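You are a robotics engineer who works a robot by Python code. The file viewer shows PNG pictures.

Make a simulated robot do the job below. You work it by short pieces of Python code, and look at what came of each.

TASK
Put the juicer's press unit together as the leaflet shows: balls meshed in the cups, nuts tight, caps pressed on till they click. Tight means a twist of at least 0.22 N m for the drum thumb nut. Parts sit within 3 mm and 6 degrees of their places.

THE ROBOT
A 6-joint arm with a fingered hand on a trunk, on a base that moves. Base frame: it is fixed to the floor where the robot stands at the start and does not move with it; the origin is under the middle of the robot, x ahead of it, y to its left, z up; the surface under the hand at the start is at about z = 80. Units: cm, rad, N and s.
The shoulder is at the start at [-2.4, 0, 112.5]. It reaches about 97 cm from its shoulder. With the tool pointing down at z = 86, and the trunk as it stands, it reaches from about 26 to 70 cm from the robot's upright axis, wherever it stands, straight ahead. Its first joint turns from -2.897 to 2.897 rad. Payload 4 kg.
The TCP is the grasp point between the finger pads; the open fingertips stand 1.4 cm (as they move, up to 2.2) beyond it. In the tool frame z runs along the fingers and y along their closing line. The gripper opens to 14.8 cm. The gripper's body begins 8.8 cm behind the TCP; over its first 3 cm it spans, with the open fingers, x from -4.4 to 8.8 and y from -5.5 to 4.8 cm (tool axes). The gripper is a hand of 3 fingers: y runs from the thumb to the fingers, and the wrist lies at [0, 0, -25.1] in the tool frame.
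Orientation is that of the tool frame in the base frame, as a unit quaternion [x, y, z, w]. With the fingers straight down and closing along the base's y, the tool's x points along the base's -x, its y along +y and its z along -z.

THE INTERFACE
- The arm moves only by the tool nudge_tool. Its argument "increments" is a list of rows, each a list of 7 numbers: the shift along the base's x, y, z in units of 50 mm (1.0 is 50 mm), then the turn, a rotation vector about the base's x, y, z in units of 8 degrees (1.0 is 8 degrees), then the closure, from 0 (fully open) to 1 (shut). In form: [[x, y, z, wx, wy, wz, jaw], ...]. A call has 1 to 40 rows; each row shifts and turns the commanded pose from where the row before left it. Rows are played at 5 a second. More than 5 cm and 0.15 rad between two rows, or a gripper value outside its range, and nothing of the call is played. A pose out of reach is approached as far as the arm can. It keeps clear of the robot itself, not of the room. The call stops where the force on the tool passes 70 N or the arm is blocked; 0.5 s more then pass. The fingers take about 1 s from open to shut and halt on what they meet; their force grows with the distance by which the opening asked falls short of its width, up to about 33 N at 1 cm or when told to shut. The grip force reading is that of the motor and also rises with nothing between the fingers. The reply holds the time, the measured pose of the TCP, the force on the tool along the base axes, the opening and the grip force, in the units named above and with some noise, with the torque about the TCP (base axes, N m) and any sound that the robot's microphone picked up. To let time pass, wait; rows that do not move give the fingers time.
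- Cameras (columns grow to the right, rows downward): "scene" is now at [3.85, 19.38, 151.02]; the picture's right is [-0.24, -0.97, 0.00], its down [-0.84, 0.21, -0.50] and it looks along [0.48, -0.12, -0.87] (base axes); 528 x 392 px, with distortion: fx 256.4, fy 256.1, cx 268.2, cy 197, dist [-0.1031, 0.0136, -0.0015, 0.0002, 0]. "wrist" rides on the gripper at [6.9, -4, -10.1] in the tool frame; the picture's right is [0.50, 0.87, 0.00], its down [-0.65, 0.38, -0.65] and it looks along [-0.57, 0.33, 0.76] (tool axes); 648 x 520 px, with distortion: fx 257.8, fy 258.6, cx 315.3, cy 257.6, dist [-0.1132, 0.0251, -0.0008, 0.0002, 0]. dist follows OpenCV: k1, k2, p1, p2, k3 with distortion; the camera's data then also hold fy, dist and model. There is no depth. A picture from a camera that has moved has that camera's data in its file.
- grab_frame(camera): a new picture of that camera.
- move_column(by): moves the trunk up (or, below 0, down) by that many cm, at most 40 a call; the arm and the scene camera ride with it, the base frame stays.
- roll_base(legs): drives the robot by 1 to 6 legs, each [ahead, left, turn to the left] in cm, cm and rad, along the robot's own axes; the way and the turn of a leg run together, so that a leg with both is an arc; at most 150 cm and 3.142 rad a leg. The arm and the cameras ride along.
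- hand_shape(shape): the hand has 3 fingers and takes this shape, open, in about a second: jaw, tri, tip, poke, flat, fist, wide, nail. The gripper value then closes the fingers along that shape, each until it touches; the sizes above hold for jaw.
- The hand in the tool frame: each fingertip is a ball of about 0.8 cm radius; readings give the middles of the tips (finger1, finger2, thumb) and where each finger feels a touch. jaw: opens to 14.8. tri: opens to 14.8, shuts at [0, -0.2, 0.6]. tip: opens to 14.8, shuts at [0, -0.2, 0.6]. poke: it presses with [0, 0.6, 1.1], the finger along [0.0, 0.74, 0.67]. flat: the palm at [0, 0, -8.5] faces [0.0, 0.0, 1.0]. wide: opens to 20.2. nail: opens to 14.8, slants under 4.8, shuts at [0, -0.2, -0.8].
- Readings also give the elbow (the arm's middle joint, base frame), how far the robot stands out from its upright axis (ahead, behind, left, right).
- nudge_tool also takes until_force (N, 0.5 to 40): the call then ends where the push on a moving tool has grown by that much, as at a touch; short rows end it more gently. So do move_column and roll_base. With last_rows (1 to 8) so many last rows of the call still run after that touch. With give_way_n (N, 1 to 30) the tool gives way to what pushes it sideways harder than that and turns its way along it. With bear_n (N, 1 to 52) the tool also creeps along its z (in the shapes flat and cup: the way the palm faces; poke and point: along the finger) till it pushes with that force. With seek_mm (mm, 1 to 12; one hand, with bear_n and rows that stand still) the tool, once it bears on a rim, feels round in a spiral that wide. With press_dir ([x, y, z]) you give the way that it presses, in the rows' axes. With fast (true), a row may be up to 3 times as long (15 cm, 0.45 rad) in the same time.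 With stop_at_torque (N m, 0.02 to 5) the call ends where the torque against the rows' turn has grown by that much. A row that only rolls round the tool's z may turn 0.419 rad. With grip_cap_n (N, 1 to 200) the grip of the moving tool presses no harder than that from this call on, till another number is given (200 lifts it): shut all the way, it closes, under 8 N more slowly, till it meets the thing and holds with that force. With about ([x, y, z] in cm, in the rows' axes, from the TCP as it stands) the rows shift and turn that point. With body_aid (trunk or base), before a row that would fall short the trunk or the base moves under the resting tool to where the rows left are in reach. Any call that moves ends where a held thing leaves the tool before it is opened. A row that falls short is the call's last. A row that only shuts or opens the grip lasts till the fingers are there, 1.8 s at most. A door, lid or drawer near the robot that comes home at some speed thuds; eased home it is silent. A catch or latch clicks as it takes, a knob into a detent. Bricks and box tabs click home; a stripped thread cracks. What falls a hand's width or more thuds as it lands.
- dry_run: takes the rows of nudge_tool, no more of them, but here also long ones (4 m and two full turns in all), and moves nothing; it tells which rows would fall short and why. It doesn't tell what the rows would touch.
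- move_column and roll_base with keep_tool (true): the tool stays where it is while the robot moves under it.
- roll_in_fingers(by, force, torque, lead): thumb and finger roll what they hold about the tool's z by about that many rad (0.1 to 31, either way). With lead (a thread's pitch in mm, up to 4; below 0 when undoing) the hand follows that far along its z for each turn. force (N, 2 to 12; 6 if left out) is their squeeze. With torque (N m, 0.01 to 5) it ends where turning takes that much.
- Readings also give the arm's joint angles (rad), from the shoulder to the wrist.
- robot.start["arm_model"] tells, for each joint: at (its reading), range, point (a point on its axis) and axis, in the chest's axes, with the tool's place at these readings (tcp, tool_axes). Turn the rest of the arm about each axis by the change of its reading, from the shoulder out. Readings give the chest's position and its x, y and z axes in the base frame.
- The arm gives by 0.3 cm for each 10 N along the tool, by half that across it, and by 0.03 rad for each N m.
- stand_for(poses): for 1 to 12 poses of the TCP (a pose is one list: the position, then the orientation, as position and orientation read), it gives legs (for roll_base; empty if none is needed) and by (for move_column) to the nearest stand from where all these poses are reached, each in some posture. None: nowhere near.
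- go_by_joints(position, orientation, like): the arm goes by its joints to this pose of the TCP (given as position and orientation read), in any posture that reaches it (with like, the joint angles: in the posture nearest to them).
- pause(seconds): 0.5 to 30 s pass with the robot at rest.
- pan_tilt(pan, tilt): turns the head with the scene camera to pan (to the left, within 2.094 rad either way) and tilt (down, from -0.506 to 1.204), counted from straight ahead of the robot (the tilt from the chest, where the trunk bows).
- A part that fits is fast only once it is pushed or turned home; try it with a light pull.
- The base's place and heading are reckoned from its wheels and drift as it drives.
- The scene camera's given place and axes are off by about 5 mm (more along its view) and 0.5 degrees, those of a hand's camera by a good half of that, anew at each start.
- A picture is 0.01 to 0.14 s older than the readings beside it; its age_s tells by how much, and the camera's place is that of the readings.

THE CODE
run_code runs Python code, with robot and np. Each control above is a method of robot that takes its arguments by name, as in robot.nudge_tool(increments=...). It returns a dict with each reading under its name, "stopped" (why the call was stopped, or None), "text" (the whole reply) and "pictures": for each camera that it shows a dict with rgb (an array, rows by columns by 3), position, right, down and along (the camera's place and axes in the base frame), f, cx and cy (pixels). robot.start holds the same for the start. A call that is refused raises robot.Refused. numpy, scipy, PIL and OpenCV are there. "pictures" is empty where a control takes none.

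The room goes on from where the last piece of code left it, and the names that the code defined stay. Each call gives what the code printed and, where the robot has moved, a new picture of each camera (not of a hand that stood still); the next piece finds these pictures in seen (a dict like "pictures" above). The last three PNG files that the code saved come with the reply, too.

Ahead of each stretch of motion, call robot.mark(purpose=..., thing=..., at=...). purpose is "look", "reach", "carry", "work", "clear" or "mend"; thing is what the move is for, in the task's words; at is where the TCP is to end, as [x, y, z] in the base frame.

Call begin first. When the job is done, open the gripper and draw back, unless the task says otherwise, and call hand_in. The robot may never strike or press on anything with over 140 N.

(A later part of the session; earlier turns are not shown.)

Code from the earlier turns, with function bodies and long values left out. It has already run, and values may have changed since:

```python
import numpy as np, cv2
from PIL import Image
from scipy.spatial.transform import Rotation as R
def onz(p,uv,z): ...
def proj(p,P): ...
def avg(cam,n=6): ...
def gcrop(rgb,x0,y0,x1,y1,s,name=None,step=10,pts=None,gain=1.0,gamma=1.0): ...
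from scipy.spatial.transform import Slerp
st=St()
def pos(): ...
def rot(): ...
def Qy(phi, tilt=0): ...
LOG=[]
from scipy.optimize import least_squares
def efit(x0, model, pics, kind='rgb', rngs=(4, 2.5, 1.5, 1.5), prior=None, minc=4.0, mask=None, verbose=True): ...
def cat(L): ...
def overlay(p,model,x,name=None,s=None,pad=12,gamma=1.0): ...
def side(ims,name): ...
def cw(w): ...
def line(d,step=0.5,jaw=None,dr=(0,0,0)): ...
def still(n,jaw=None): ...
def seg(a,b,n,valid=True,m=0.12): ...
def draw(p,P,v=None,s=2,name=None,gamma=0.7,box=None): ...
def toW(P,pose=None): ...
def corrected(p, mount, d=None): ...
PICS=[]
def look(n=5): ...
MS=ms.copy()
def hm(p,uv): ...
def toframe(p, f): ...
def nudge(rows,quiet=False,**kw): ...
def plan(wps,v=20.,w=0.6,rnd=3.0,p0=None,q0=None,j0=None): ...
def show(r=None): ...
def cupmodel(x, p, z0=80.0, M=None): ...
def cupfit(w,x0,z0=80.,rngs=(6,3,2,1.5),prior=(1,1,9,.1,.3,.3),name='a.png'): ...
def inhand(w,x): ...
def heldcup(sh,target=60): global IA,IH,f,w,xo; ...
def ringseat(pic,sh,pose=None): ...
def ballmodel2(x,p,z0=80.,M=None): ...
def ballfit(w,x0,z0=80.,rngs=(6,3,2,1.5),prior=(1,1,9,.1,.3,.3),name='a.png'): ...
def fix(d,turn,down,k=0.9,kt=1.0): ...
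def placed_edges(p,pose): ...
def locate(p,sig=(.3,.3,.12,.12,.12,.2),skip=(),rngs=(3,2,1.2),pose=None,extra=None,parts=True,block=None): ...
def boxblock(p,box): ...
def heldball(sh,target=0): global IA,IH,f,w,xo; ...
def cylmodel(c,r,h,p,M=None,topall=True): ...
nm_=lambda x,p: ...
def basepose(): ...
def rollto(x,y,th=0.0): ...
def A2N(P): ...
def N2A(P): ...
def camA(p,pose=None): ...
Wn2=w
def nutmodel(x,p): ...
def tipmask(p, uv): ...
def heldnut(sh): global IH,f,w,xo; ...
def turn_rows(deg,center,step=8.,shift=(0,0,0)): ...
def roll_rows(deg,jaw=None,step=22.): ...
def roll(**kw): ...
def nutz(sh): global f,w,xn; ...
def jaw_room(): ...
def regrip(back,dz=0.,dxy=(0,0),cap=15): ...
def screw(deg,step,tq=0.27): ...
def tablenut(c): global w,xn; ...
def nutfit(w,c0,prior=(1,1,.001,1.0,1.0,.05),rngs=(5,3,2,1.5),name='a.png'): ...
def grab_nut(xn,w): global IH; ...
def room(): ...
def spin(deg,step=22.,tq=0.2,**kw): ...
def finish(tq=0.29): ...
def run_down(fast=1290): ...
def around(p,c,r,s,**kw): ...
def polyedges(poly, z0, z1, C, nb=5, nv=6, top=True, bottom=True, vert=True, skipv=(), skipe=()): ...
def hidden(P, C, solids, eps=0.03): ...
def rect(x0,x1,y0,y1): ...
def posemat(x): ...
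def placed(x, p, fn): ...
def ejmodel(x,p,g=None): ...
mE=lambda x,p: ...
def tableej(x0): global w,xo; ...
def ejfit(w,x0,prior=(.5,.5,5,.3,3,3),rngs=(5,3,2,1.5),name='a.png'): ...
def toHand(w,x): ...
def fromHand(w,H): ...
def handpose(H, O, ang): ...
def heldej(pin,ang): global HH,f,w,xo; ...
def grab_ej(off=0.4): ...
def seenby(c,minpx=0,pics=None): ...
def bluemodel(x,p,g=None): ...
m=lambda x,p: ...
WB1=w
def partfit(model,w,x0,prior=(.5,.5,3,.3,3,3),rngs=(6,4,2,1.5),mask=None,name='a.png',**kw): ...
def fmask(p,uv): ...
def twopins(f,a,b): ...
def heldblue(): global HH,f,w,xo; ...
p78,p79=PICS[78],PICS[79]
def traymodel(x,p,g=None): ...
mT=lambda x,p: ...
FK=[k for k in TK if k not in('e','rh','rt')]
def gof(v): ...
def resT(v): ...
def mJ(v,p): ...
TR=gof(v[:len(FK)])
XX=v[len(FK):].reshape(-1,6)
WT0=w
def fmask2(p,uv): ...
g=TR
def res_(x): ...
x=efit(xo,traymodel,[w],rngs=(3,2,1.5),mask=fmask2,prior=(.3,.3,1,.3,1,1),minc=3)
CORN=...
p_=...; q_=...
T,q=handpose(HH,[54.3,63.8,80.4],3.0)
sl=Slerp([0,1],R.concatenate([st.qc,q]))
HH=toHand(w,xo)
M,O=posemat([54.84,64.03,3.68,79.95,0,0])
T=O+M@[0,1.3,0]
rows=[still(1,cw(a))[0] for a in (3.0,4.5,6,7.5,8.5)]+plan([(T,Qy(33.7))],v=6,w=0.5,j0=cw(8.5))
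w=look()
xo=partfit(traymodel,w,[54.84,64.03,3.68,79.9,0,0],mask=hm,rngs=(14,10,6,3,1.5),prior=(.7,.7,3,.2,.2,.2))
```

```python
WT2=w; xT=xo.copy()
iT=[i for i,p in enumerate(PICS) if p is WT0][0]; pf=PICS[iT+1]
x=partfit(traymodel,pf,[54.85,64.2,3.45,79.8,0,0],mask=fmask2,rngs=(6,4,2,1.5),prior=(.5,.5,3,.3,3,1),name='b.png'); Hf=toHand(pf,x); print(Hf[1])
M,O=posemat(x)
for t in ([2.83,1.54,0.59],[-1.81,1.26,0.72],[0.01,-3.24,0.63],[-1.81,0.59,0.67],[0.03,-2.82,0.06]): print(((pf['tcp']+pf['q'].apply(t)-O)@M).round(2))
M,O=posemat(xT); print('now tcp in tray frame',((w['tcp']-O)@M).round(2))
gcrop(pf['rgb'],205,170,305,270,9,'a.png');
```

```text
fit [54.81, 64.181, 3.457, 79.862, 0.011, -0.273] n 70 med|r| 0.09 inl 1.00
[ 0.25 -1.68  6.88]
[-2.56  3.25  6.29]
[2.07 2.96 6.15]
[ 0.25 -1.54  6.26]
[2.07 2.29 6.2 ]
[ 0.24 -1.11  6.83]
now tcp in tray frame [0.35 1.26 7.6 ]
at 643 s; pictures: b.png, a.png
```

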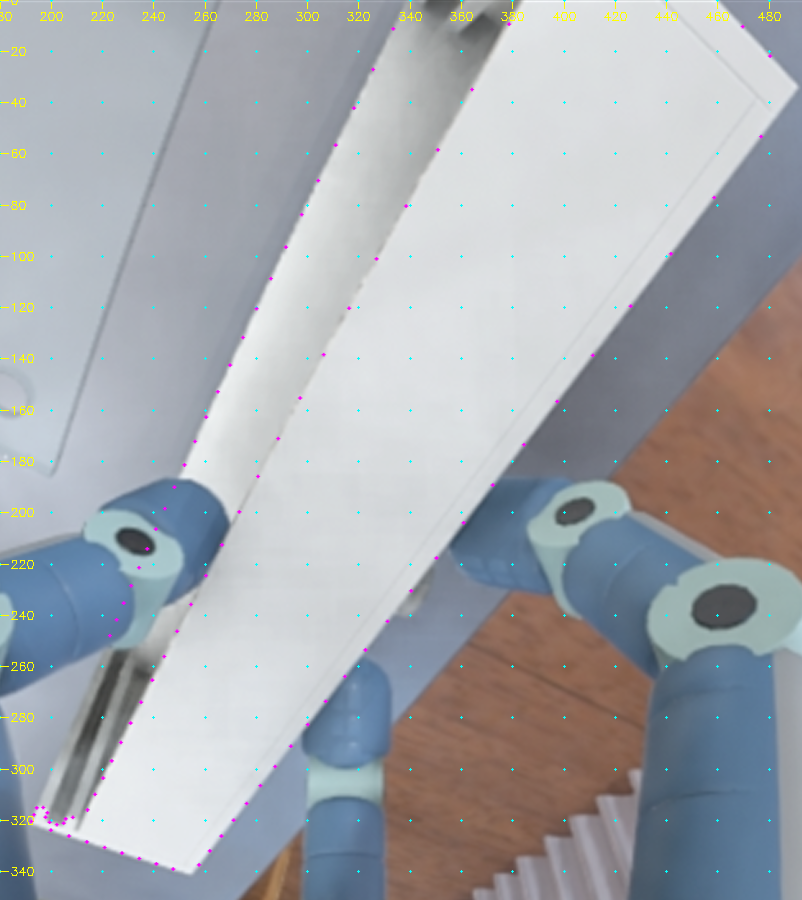

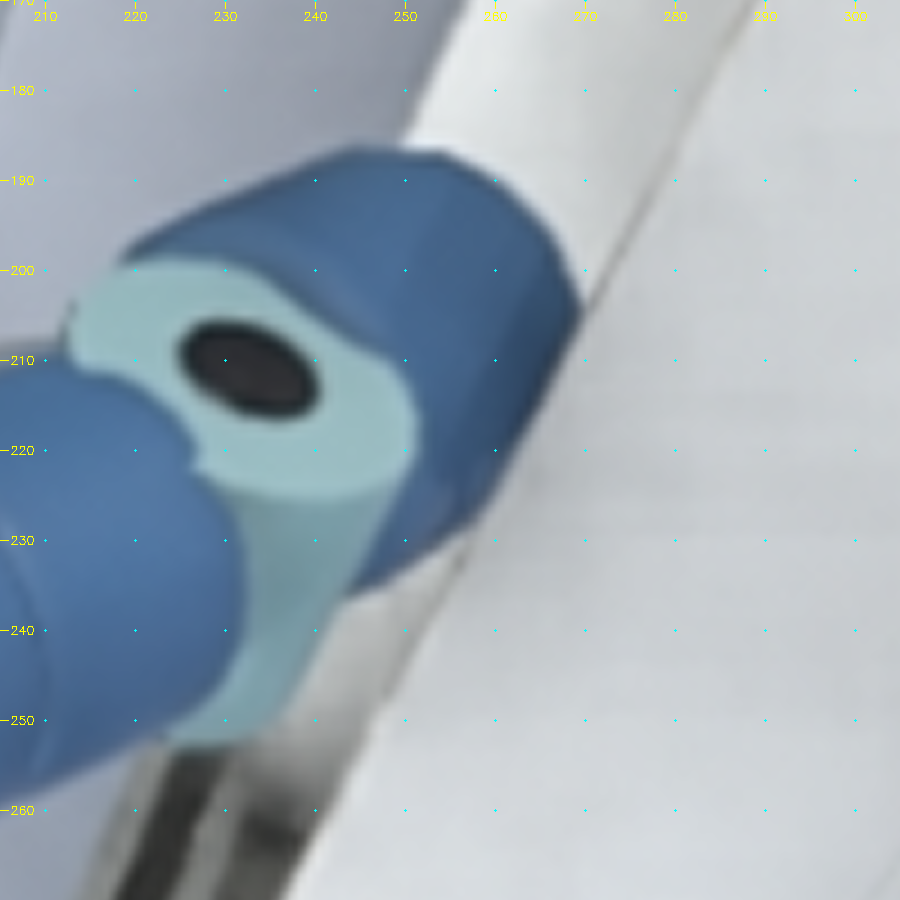

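```python
D=[(l['rows'][-1][6],np.mean(np.linalg.norm(np.array(l['r']['fingertips'])[:,:2],axis=1)),l['r']['grip_width']) for l in LOG if l['r'].get('shape')=='tip' and l['r']['grip_force']<0.5 and l['rows'][-1][6]<0.95]
D=np.array(D); kk=np.polyfit(D[:,1],D[:,0],1); print(kk,len(D),np.std(np.polyval(kk,D[:,1])-D[:,0])); print(D[np.argsort(D[:,0])][::3].round(2).tolist())
def cr(rho): return float(np.polyval(kk,rho))
d=O+M@[0,1.45,7.22]-w['tcp']; print(d,cr(2.8))
rows=line(d,0.3,jaw=cw(7.8),dr=(0,0,-0.7))+[still(1,cr(a))[0] for a in (4.0,3.4)]+still(3,cr(2.8))
nudge(rows,grip_cap_n=16); print(st.r['fingertips'])
w=look(); xo=partfit(traymodel,w,xT,mask=fmask2,rngs=(10,6,3,1.5),prior=(.3,.5,3,.3,3,1)); HH=toHand(w,xo); print(HH[1])
```

```text
[-0.13  1.09] 45 0.008890102575242205
[[0.41, 5.07, 8.58], [0.47, 4.67, 7.76], [0.51, 4.37, 7.13], [0.55, 4.16, 6.64], [0.59, 3.8, 6.04], [0.6, 3.7, 5.93], [0.62, 3.58, 5.57], [0.63, 3.51, 5.57], [0.63, 3.54, 5.48], [0.64, 3.43, 5.32], [0.65, 3.42, 5.13], [0.67, 3.28, 4.87], [0.68, 3.18, 4.81], [0.68, 3.09, 4.48], [0.69, 3.06, 4.52]]
[-0.36  0.17 -0.38] 0.7236676943341314
t 645.8 p [54.47, 65.44, 86.9] phi 33.4 zax [-0.24  0.22] F [-0.6, -0.1, 0.5] T [0.04, 0.0, -0.03] w 2.61 gf 1.9
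   | mean force: [-0.07, 0.06, -0.16]
   | touch: [[1.41, 0.21, -0.17], [-1.35, 0.26, -0.01], [0.05, -2.56, -2.0]]
   | stops so far: 1
   err [ 0.07 -0.05 -0.02]
[[1.3, 0.82, 0.43], [-1.3, 0.89, 0.38], [-0.02, -1.99, 0.54]]
fit [54.418, 64.492, 7.062, 80.054, 3.152, 2.674] n 44 med|r| 0.28 inl 0.75
[ 0.08 -0.97  6.84]
at 646 s; pictures: scene, wrist, a.png
```

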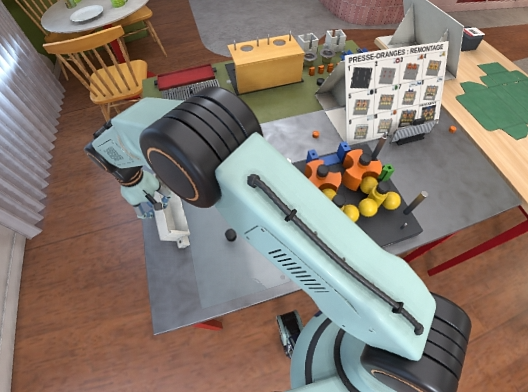

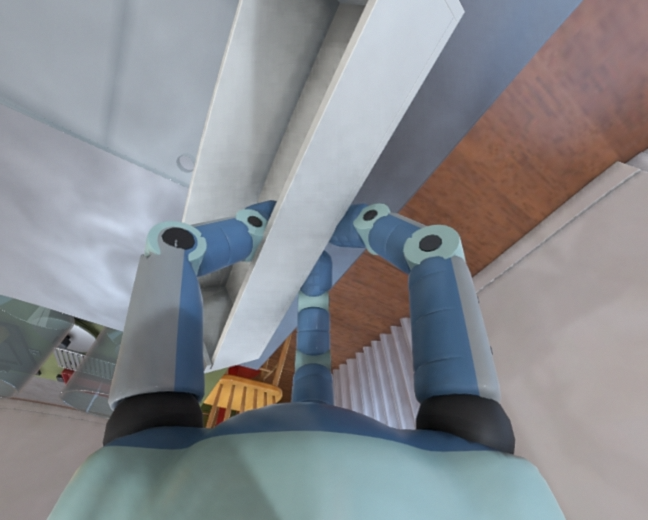

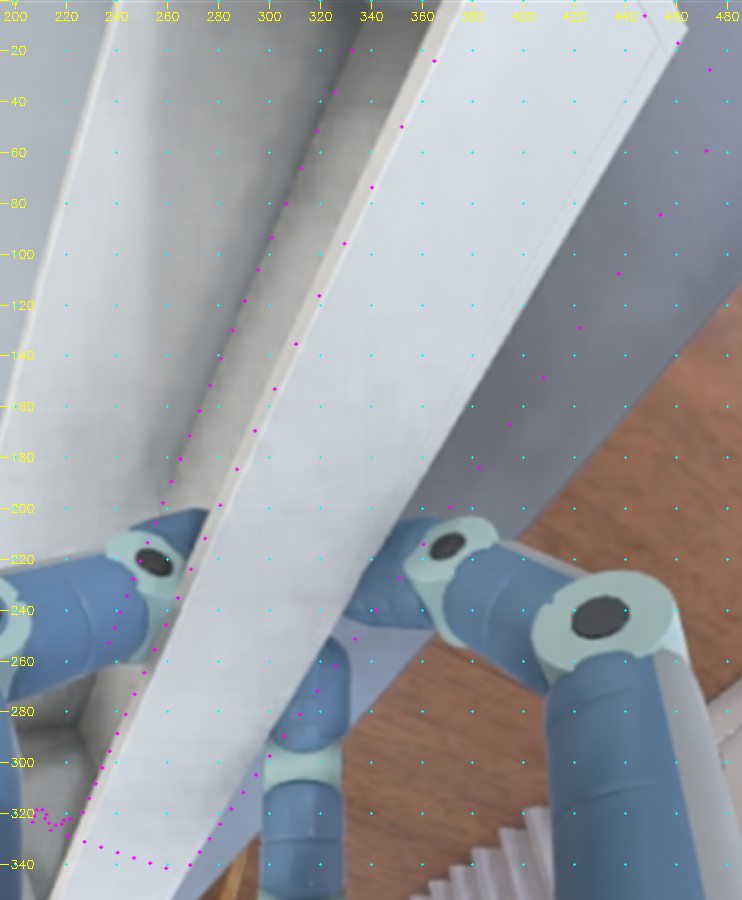

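```python
WT3=w; s=corrected(avg('scene',8),MS)
side([gcrop(w['rgb'],120,0,520,400,2.5,step=20),gcrop(s['rgb'],110,170,220,270,8)],'a.png')
```

```text
at 646 s; pictures: a.png
```

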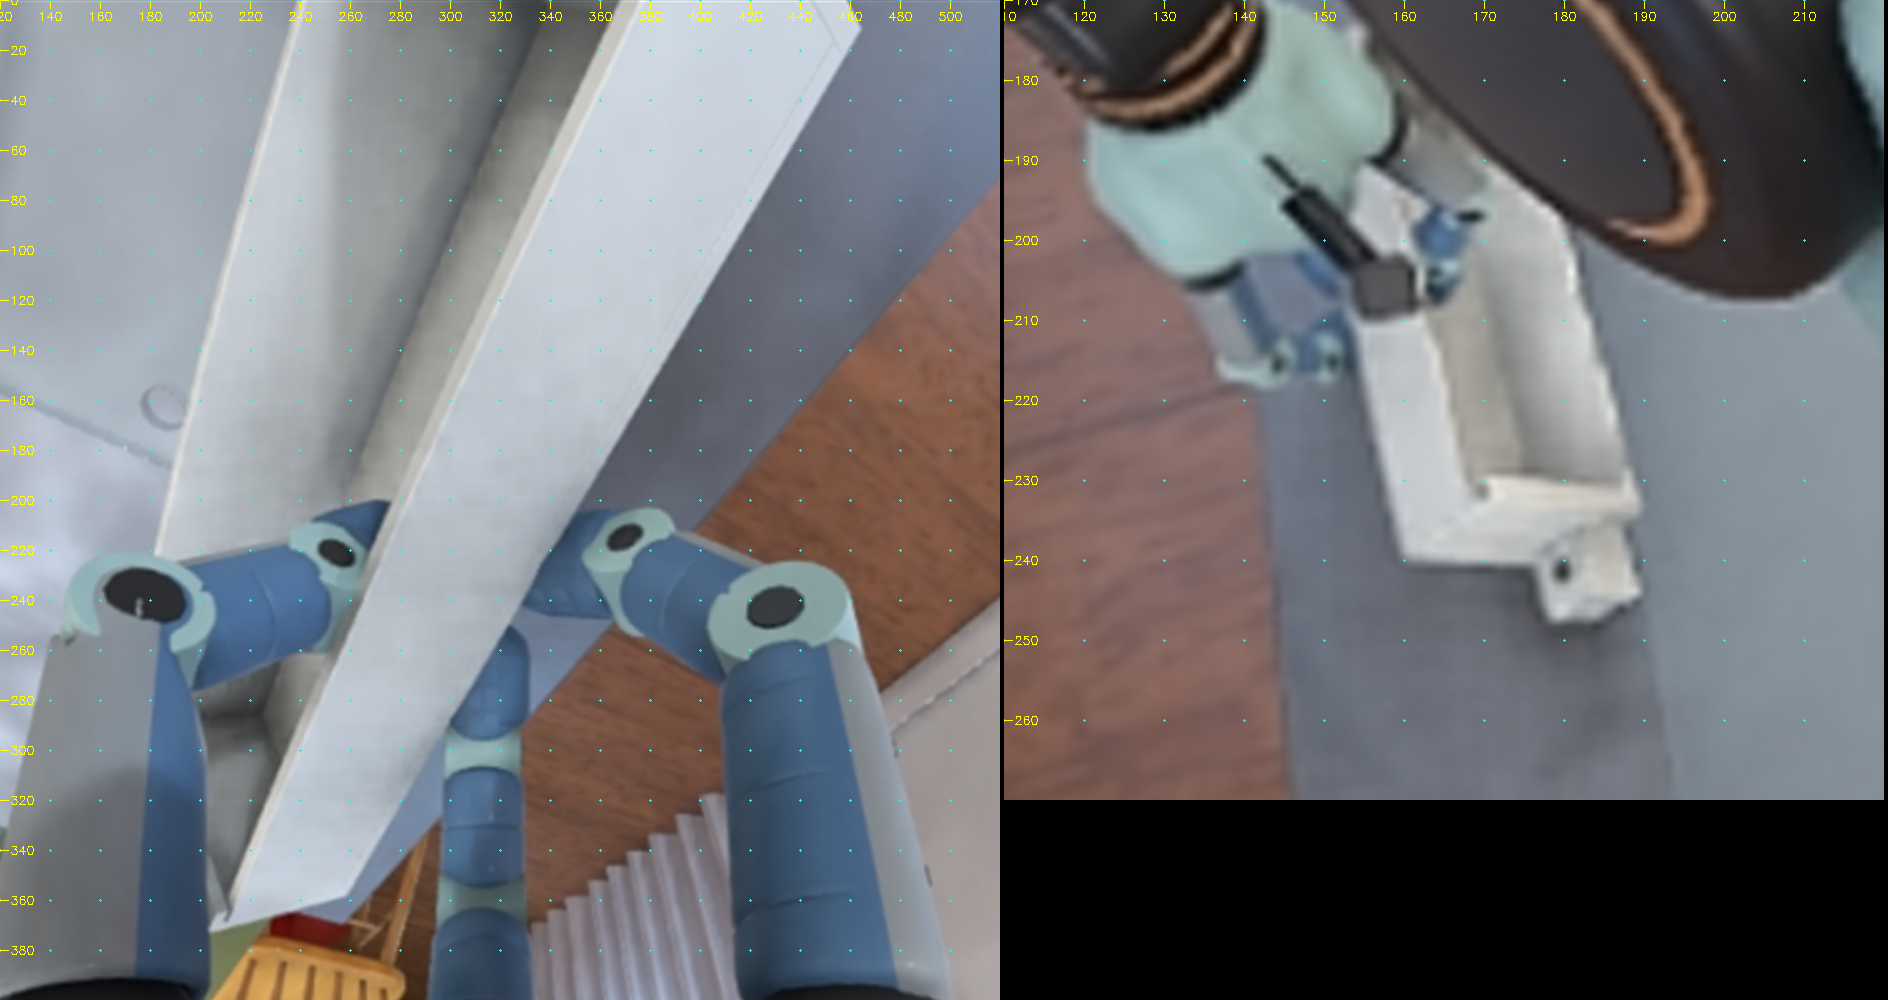

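```python
pts=[(w,'-Lh,yb,H',(464,11.5)),(w,'Lh,yb,H',(259,358)),(w,'Lh,yo,H',(203.5,373))]
lines=[(w,(g['yb'],g['H']),[(400,120),(335,228)]),(w,(g['yr'],g['H']),[(376,0),(312,140),(249,280)]),(w,(g['yo'],0),[(236,0),(205,120),(181,220)])]
s_=least_squares(res_,[54.5,60,3,83,-33,-10],loss='soft_l1'); print(s_.x,np.abs(s_.fun).round(1))
xo=partfit(traymodel,w,s_.x,mask=fmask2,rngs=(3,2,1.5),prior=(.5,.5,3,.5,3,3)); HH=toHand(w,xo)
def intray():
    M,O=posemat(xo)
    print('tcp',((w['tcp']-O)@M).round(2),'tips',[((w['tcp']+w['q'].apply(t)-O)@M).round(2).tolist() for t in st.r['fingertips']])
    print('touch',[((w['tcp']+w['q'].apply(t)-O)@M).round(2).tolist() if isinstance(t,(list,tuple)) and len(t)==3 else None for t in st.r['touch']],'lowest',(CORN@M.T+O)[:,2].round(1))
intray(); overlay(s,traymodel,xo,'b.png',s=8);
```

```text
[ 55.12  60.36   6.08  82.42 -31.    -8.75] [ 0.   0.1  1.2  3.7 10.3  0.8  0.3  0.4  0.5  0.7  0.2  0.1  0.4  0.8]
fit [54.963, 60.319, 5.476, 82.595, -30.342, -9.453] n 63 med|r| 0.13 inl 0.90
tcp [0.62 2.19 6.31] tips [[-0.67, 3.11, 6.54], [1.92, 3.15, 6.28], [0.45, 0.77, 4.83]]
touch [[-0.75, 2.28, 6.75], [1.97, 2.41, 6.28], [0.62, -1.04, 6.7]] lowest [82.5 84.9 80.3 82.7 83.3 84.6 80.6 81.9 80.8]
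at 646 s; pictures: a.png, b.png
```

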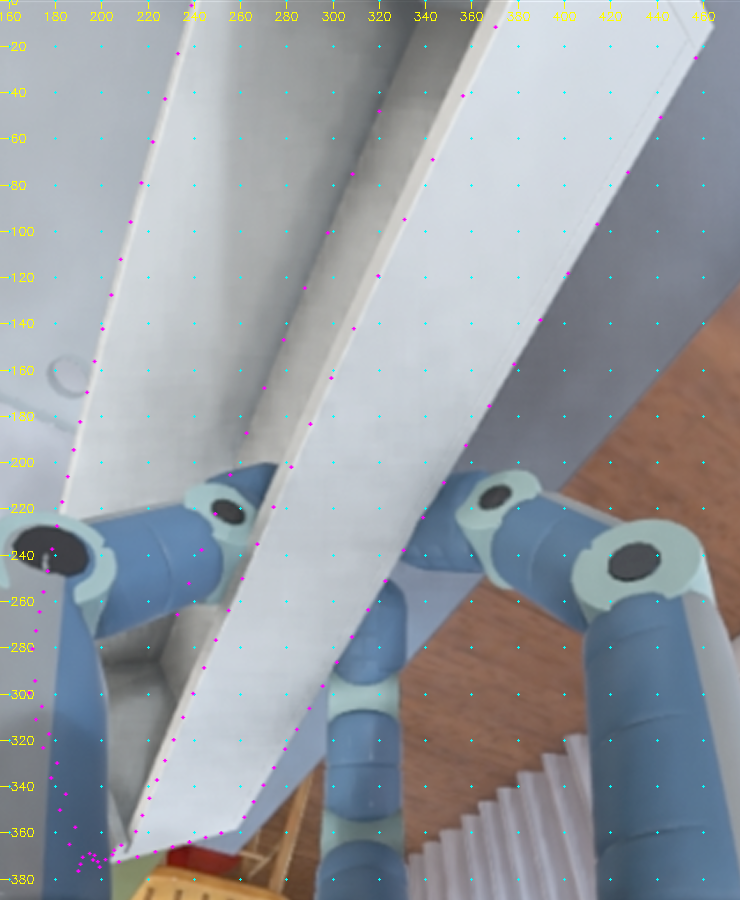

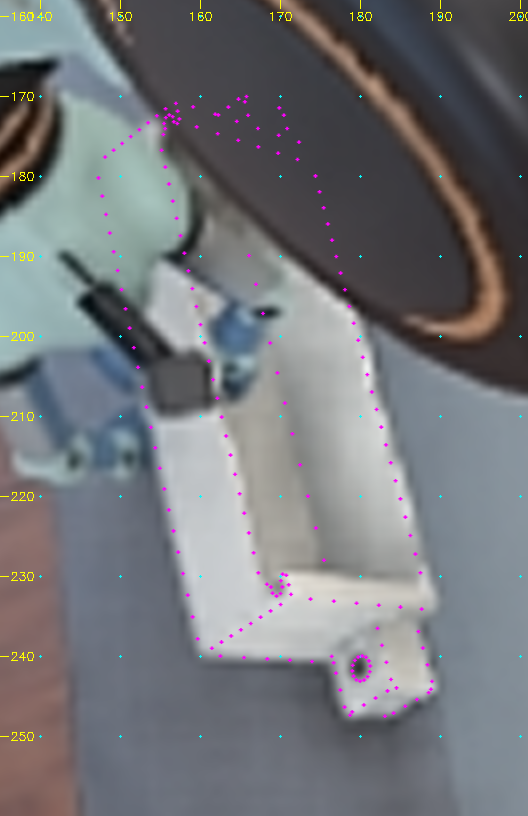

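```python
robot.mark(purpose='reach',thing='white tray: tighten the hooked grip',at=pos().tolist())
nudge(still(4,1.0),grip_cap_n=14); print(st.r['fingertips'])
w=look(); xo=partfit(traymodel,w,xo,mask=fmask2,rngs=(14,10,6,3,2,1.5),prior=(.5,.5,3,.5,4,4)); HH=toHand(w,xo); intray()
```

```text
t 647.1 p [54.47, 65.44, 86.89] phi 33.4 zax [-0.24  0.22] F [0.1, -0.6, -0.4] T [0.05, -0.02, 0.04] w 1.98 gf 13.7
   | mean force: [-0.12, -0.03, -0.13]
   | touch: [[0.46, 0.33, -0.05], [-0.29, 0.23, 0.01], [0.01, -0.79, 0.67]]
   | stops so far: 1
   err [ 0.07 -0.05 -0.03]
[[0.56, 0.64, 0.21], [-0.5, 0.46, 0.24], [-0.07, -1.26, 0.24]]
fit [54.659, 60.274, 4.27, 83.149, -29.738, -11.103] n 57 med|r| 0.16 inl 0.86
tcp [0.95 2.57 5.76] tips [[0.4, 3.21, 6.0], [1.43, 3.1, 5.71], [0.91, 1.61, 4.91]]
touch [[0.52, 2.82, 6.04], [1.25, 2.78, 5.82], [0.8, 2.23, 4.8]] lowest [83.5 85.8 80.5 82.8 84.4 85.6 80.7 81.9 81.4]
at 647 s; pictures: scene, wrist, a.png
```

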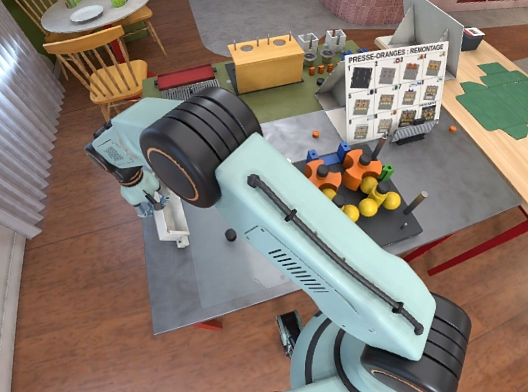

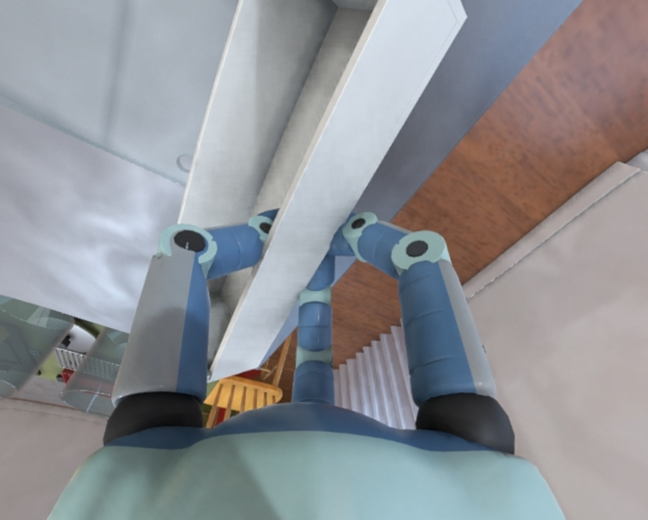

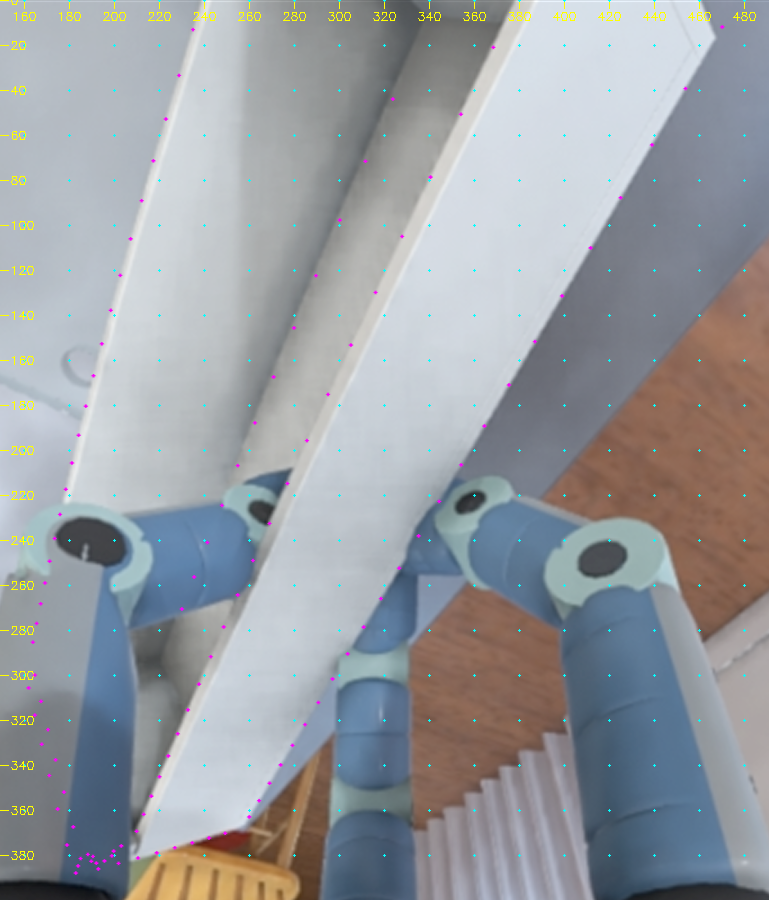

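```python
_traymodel=traymodel
def traymodel2(x,p,g=None):
    g=TR if g is None else g; Li=g['Lh']-g['t']; Lr=Li-g['rl']
    def fn(C):
        S=[(rect(-Li,Li,g['yr'],g['yb']),g['H']-g['t'],g['H'])]
        L=[seg([-Lr,g['yr'],g['H']-g['t']],[Lr,g['yr'],g['H']-g['t']],24,C[1]<g['yr']-2,m=0.03),seg([-Lr,g['yo'],0],[Lr,g['yo'],0],24,C[1]<g['yo']-2,m=0.03)]
        for s in (1,-1): L.append(seg([s*Li,g['yb']-g['t'],g['ft']],[s*Li,g['yb']-g['t'],g['H']-1],6,C[1]<g['yr']-2)); L.append(seg([s*Li,g['yr'],g['ft']],[s*Li,g['yb']-g['t'],g['ft']],6,C[1]<g['yr']-2))
        P,T,v=cat(L); return P,T,v&~hidden(P,C,S)
    return cat([_traymodel(x,p,g),placed(x,p,fn)])
def thumbmask(p,uv):
    # hand outline for the hooked grip
    m=np.ones(p['rgb'].shape[:2],np.uint8)
    cv2.fillPoly(m,[np.array([[152,240],[168,218],[205,218],[245,218],[256,208],[284,203],[283,215],[262,268],[214,283],[214,400],[100,420]])],0)
    cv2.fillPoly(m,[np.array([[338,222],[362,207],[385,215],[440,226],[500,400],[405,400],[395,278],[337,258],[337,400],[293,400],[296,290],[312,262]])],0)
    m[398:]=0
    u=np.clip(np.nan_to_num(uv[:,0]).round(),0,647).astype(int); v=np.clip(np.nan_to_num(uv[:,1]).round(),0,519).astype(int); return m[v,u]>0
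pts=[(w,'-Lh,yb,H',(467.5,16.5)),(w,'Lh,yb,H',(257,366))]
lines=[(w,(g['yb'],g['H']),[(400,124),(341,220)]),(w,(g['yr'],g['H']),[(387.5,0),(319,140),(252,280)]),(w,(g['yo'],0),[(238,0),(204,120),(178,220)]),(w,(g['yb']-g['t'],g['ft']),[(337,10),(287,120),(255,200)])]
s_=least_squares(res_,xo,loss='soft_l1'); print(s_.x,np.abs(s_.fun).round(1))
xo=partfit(traymodel2,w,s_.x,mask=thumbmask,rngs=(2,1.5,1.2),prior=(.5,.5,3,.5,3,3)); HH=toHand(w,xo); intray(); WT4=w
```

```text
[ 55.15  60.28   3.72  82.9  -32.37 -11.35] [1.5 0.4 0.3 0.9 1.2 2.7 0.1 0.6 0.4 0.2 1.4 1.5 0.2 1.4 0.4]
fit [55.245, 60.363, 4.164, 82.961, -31.826, -11.213] n 98 med|r| 0.42 inl 0.61
tcp [0.39 2.19 6.07] tips [[-0.16, 2.83, 6.33], [0.88, 2.73, 6.04], [0.36, 1.27, 5.18]]
touch [[-0.03, 2.43, 6.36], [0.69, 2.4, 6.14], [0.24, 1.89, 5.09]] lowest [83.2 85.7 80.3 82.7 84.2 85.4 80.5 81.8 81.1]
at 647 s; pictures: a.png
```

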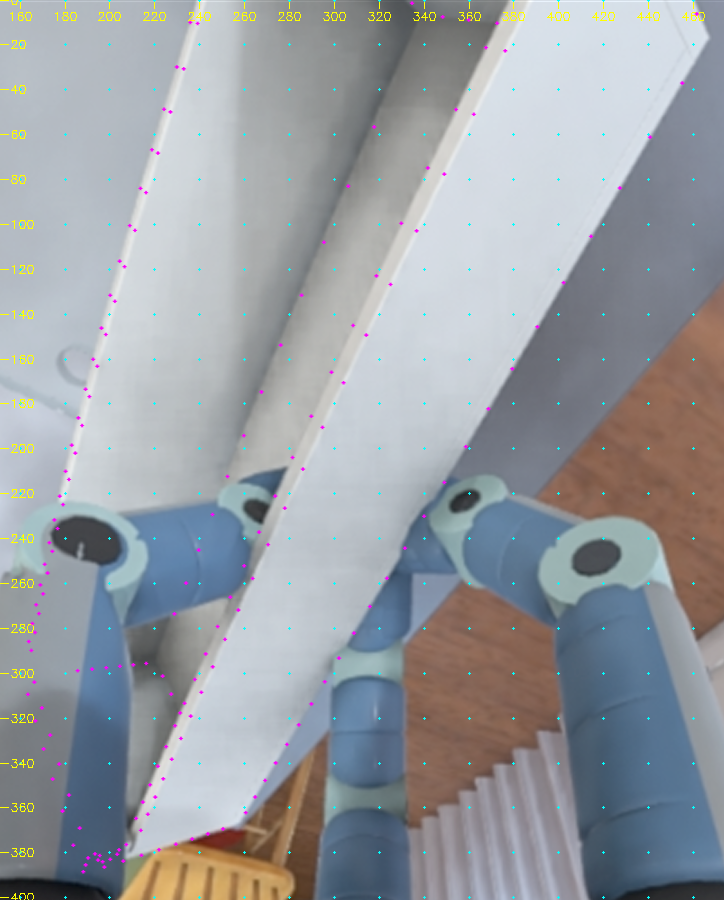

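```python
xT0=efit(xT,traymodel,[WT0],rngs=(12,8,5,3,2,1.5),mask=hm,prior=[.8,.8,1,.2,.2,.2],minc=3)
ps=[p78,p79,WB1,Wn2,WT0,WT2,WT4]; X0=np.r_[XX[:4],[xT0],[xT],[xo]]
def mJ(v,p):
    i=[k for k,q_ in enumerate(ps) if q_ is p][0]; return traymodel2(v[len(FK)+6*i:][:6],p,gof(v[:len(FK)]))
def mk(p,uv): return thumbmask(p,uv) if p is WT4 else hm(p,uv)
v=efit(np.r_[[TR[k] for k in FK],X0.ravel()],mJ,ps,rngs=(2,1.5,1.2),mask=mk,prior=[.05]*len(FK)+[.2,.2,.5,.08,.2,.2]*6+[.3,.3,1,.3,1,1],minc=3,verbose=False)
g2=gof(v[:len(FK)]); print({k:round(float(a),2) for k,a in g2.items()}); X1=v[len(FK):].reshape(-1,6); print(X1)
for p,e,n,ok in efit.D: r=((proj(p,mJ(v,p)[0])-e)*n).sum(1)[ok]; print(len(r),np.median(np.abs(r)).round(2),np.mean(np.abs(r)<0.6).round(2))
uv=proj(WT4,mJ(v,WT4)[0][mJ(v,WT4)[2]])
side([gcrop(WT4['rgb'],220,0,480,130,4,pts=uv),gcrop(WT4['rgb'],190,270,300,395,6,pts=uv)],'a.png')
```

```text
fit [55.161, 64.682, 3.726, 79.742, -0.031, -0.24] n 113 med|r| 0.10 inl 0.99
{'Lh': 9.98, 'yb': 2.3, 'yo': -2.3, 'yr': -1.11, 'H': 6.89, 'e': 11.31, 'lw': 1.19, 'lx': 12.57, 'lh': 2.08, 't': 0.33, 'rl': 0.57, 'ys0': -2.0, 'ys1': -1.51, 'rt': 0.3, 'ft': 0.29, 'rh': 0.44}
[[ 55.09  64.5    3.09  79.79   0.18   0.05]
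 [ 55.18  64.51   3.05  79.92   0.09  -0.01]
 [ 54.94  64.71   3.8   79.8    0.17  -0.15]
 [ 55.02  64.36   3.22  79.74  -0.11   0.04]
 [ 55.15  64.68   3.72  79.69   0.04  -0.24]
 [ 54.66  63.95   3.1   79.84  -0.19   0.04]
 [ 55.24  60.34   4.25  82.89 -31.35 -11.15]]
48 0.14 0.83
38 0.13 0.92
70 0.14 0.87
100 0.17 0.94
114 0.1 0.96
102 0.11 0.94
92 0.15 0.86
at 647 s; pictures: a.png
```

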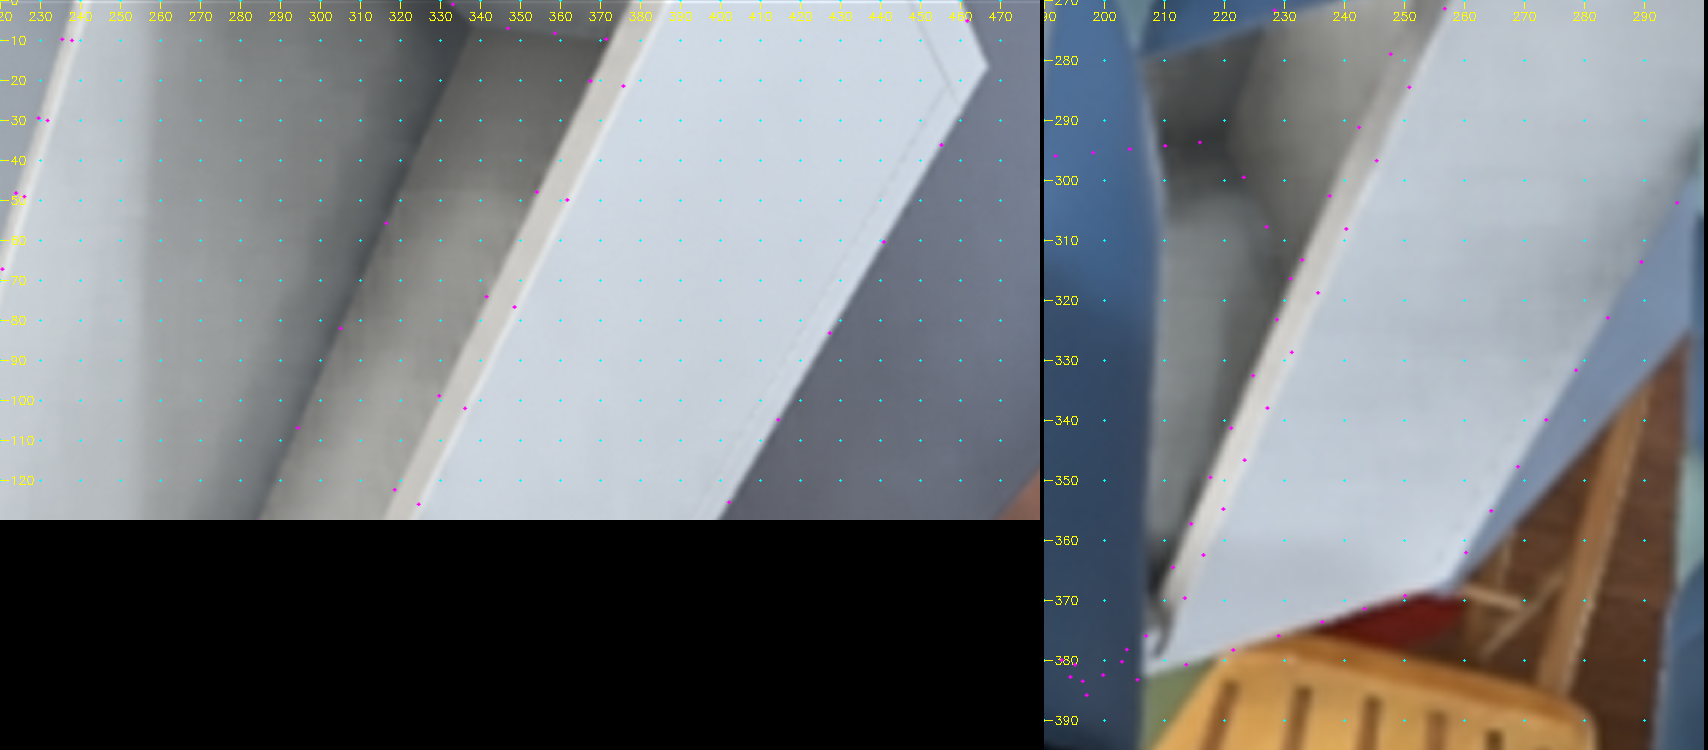

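```python
TR=g2; xo=X1[-1].copy(); HH=toHand(WT4,xo); intray()
P,ang=twopins(toW,'pin_FL','pin_FR'); print(P,ang)
b=basepose(); R2=np.array([9.5,-10.]); sh=np.r_[b[:2]-R2,0]
Tp,q=handpose(HH,[P[0],P[1],83.25],ang); print(Tp,q.apply([0,0,1.]))
st.pc=pos(); st.qc=rot(); sl=Slerp([0,1],R.concatenate([st.qc,q]))
Th=Tp+sh+[0,0,15.5]
wps=[(st.pc+[0,0,6],None),(st.pc+[-6,-5,14],sl(0.25)),(Th,q)]
rows=plan(wps,v=13,w=0.45,rnd=2.5); print(len(rows))
r=robot.dry_run(increments=rows+[[0,0,-15.5/5/4,0,0,0,1.]]*4); print(r['text'])
# withdrawal: hand back to upright
qv=Qy(ang+30); r=robot.dry_run(increments=rows+[[0,0,-15.5/5/4,0,0,0,1.]]*4+plan([(Tp+sh+[1,0,0.8],qv)],v=6,w=0.7,p0=Tp+sh,q0=q)); print(r['text'])
```

```text
tcp [0.41 2.22 6.12] tips [[-0.14, 2.86, 6.38], [0.9, 2.75, 6.09], [0.37, 1.29, 5.24]]
touch [[-0.02, 2.46, 6.41], [0.71, 2.43, 6.19], [0.26, 1.91, 5.15]] lowest [83.1 85.6 80.2 82.7 84.1 85.3 80.4 81.7 81. ]
[31.12  8.83 86.14] 93.96
[28.87  9.09 89.37] [-0.52 -0.19 -0.83]
24
every row is in reach
fingertips at the last pose, as now bent (base frame): [[29.3, 41.1, 89.7], [29.3, 42.3, 89.4], [30.8, 41.7, 88.5]]
every row is in reach
fingertips at the last pose, as now bent (base frame): [[30.3, 41.1, 90.0], [30.3, 42.3, 90.0], [32.2, 41.8, 89.9]]
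at 647 s; pictures: scene, wrist
```

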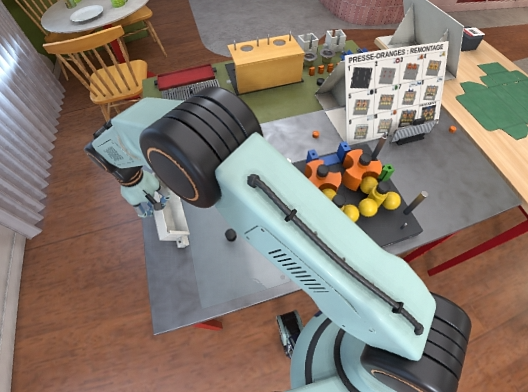

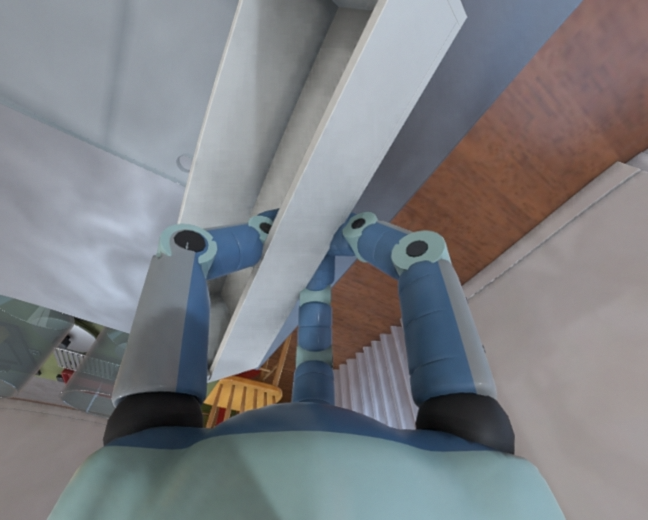

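```python
robot.mark(purpose='carry',thing='white tray to the front pins',at=(Tp+[0,0,4]).tolist())
nudge(rows); print(st.r['fingertips'])
w=look(); xo=partfit(traymodel2,w,fromHand(w,HH),mask=thumbmask,rngs=(4,3,2,1.5,1.2),prior=(.5,.5,3,.5,3,3)); HH=toHand(w,xo); intray()
```

```text
t 652.2 p [29.78, 41.9, 104.95] phi 119.8 zax [-29.9 -10.6] F [-0.6, 0.2, -1.5] T [0.0, 0.03, -0.02] w 1.86 gf 13.8
   | touch: [-, [-0.31, 0.32, -0.02], [0.0, -0.76, 0.62]]
   | stops so far: 1
   err [0.05 0.25 0.08]
[[0.56, 0.64, 0.21], [-0.5, 0.46, 0.24], [-0.07, -1.26, 0.24]]
fit [32.046, 41.646, 93.768, 98.832, 0.135, -0.3] n 92 med|r| 0.12 inl 0.92
tcp [0.41 2.21 6.13] tips [[-0.13, 2.85, 6.39], [0.9, 2.74, 6.1], [0.37, 1.28, 5.24]]
touch [None, [0.74, 2.48, 6.27], [0.27, 1.9, 5.21]] lowest [98.8 98.9 98.8 98.8 98.9 98.9 98.8 98.8 99.3]
at 652 s; pictures: scene, wrist, a.png
```

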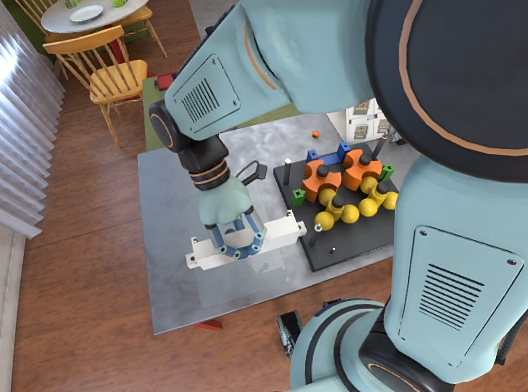

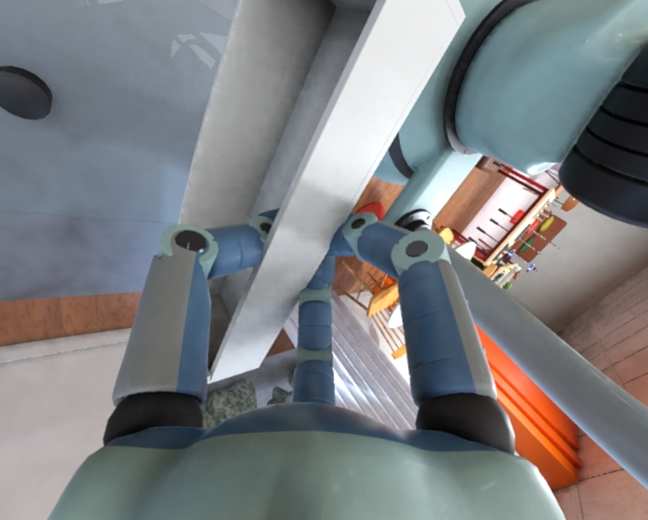

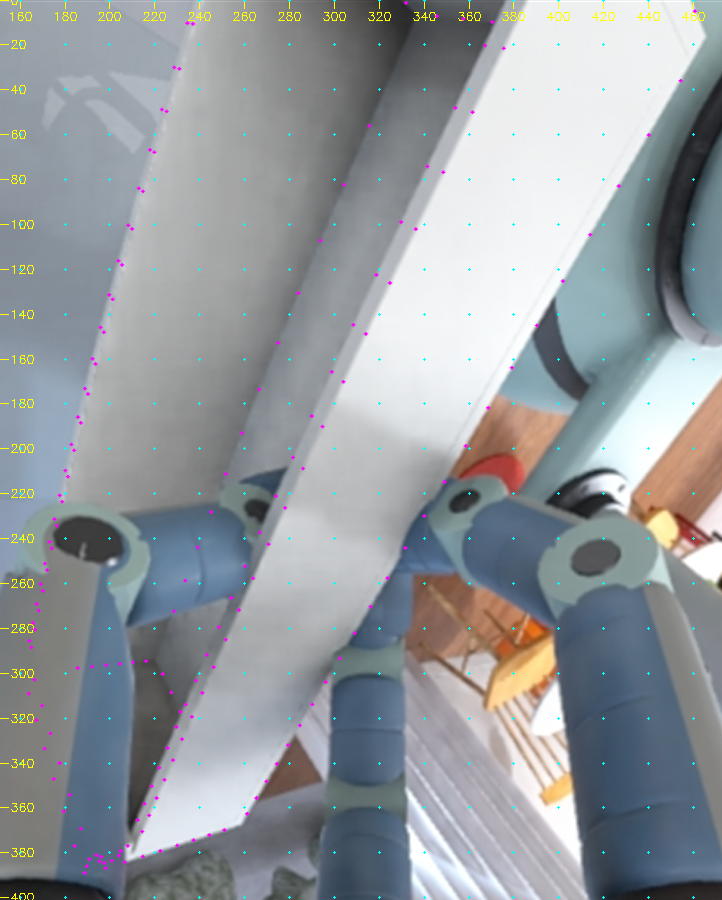

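```python
rollto(*R2); st.pc=pos()
s=corrected(avg('scene',8),MS); w=look(); xo=partfit(traymodel2,w,fromHand(w,HH),mask=thumbmask,rngs=(4,3,2,1.5,1.2),prior=(.5,.5,3,.5,3,3)); HH=toHand(w,xo)
Image.fromarray(s['rgb']).resize((1056,784),Image.LANCZOS).save('b.png')
```

```text
t 656.0 p [28.68, 8.61, 104.98] phi 119.8 zax [-29.9 -10.6] F [-0.2, -0.9, -1.2] T [-0.01, 0.07, -0.01] w 1.86 gf 14.1
   | touch: [-, [-0.32, 0.33, 0.05], [-0.01, -0.8, 0.55]]
   | stops so far: 1
base [  8.87 -10.9   -0.01] err [0.34 0.52 0.11]
fit [30.95, 8.356, 93.708, 98.865, 0.228, -0.261] n 88 med|r| 0.12 inl 0.97
at 656 s; pictures: scene, wrist, a.png, b.png
```

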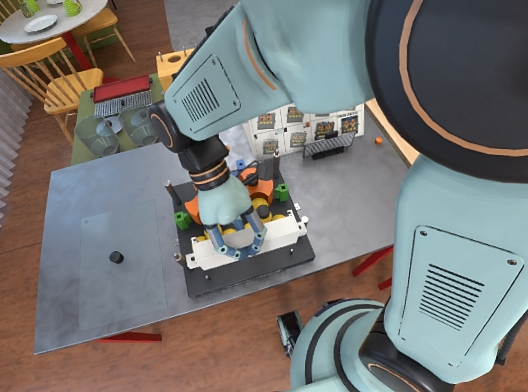

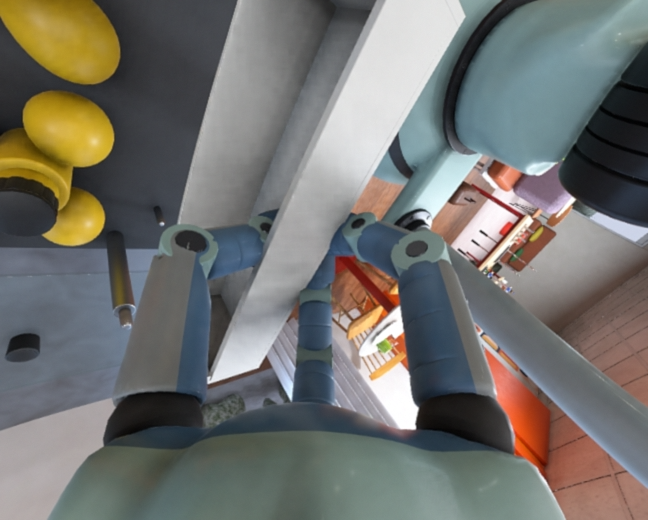

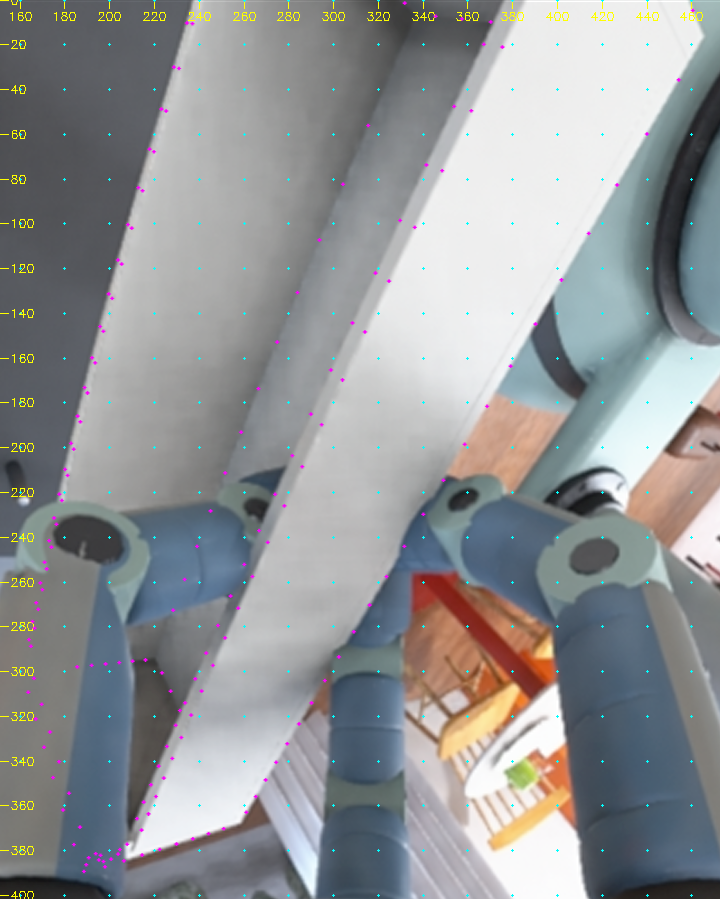

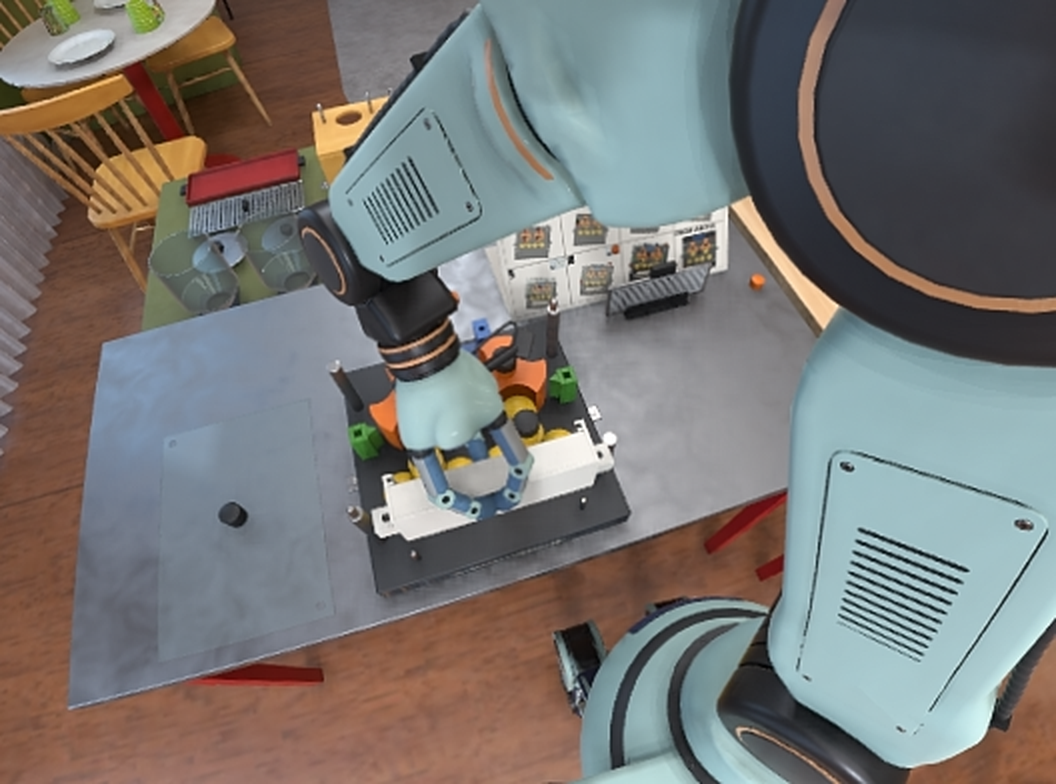

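```python
def polyblock(p,polys):
    m=np.zeros(p['rgb'].shape[:2],np.uint8)
    for q_ in polys: cv2.fillPoly(m,[np.round(np.array(q_)).astype(np.int32)],1)
    def b(P):
        uv=np.nan_to_num(proj(p,P)); return m[np.clip(uv[:,1].round(),0,m.shape[0]-1).astype(int),np.clip(uv[:,0].round(),0,m.shape[1]-1).astype(int)]>0
    return b
f=locate(s,sig=(1.5,1.5,.1,.1,.1,1.5),rngs=(6,4,2,1.2),block=polyblock(s,[[(178,140),(230,140),(262,165),(270,212),(308,208),(308,240),(186,273),(182,250),(194,225)]])); print(f([0,0,88.]),locate.th); Ps,vs=locate.P,locate.v
o=f([0,0,88.]); PLs=np.array([o[0],o[1],locate.th])
def smask(p,uv): return ~((uv[:,0]>205)&(uv[:,0]<269)&(uv[:,1]<262))
xs=efit(xo,traymodel,[s],rngs=(3,2,1.5),mask=smask,prior=[.5,.5,1,.3,.3,.3],minc=4)
Pt,Tt,vt=traymodel(xs,s)
gcrop(s['rgb'],160,140,330,305,6,'a.png',pts=np.r_[proj(s,Ps[vs]),proj(s,Pt[vt])])
wb=lambda P: ~polyblock(w,[[(0,0),(228,0),(172,220),(152,235),(112,395),(0,420)]])(P)
fw=locate(w,pose=PLs,sig=(.5,.5,.1,.1,.1,.5),rngs=(6,4,2,1.2),block=wb); print(fw([0,0,88.]),locate.th); draw(w,locate.P,locate.v,s=2,name='b.png')
print('scene: pins-holes',twopins(f,'pin_FL','pin_FR')[0][:2]-xs[:2],twopins(f,'pin_FL','pin_FR')[1]-xs[2]); print('wrist: pins-holes',twopins(fw,'pin_FL','pin_FR')[0][:2]-xo[:2],twopins(fw,'pin_FL','pin_FR')[1]-xo[2])
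```

```text
rigid [-0.18 -0.15  0.01  0.03 -0.    0.08] sd [0.04 0.02 0.07 0.09 0.09 0.1 ] n 228 med 0.16 inl 0.89
[46.    9.72 88.01] 4.0355259565539034
fit [30.967, 8.186, 93.711, 98.917, 0.325, -0.154] n 126 med|r| 0.12 inl 0.93
rigid [-0.18  0.03  0.08  0.   -0.01  1.17] sd [0.03 0.05 0.05 0.1  0.1  0.18] n 84 med 0.33 inl 0.76
[45.8  10.11 88.08] 5.207215495717186
scene: pins-holes [-0.03  0.47] 0.32426348091550494
wrist: pins-holes [-0.18  0.38] 1.4994694110730507
at 656 s; pictures: a.png, b.png
```

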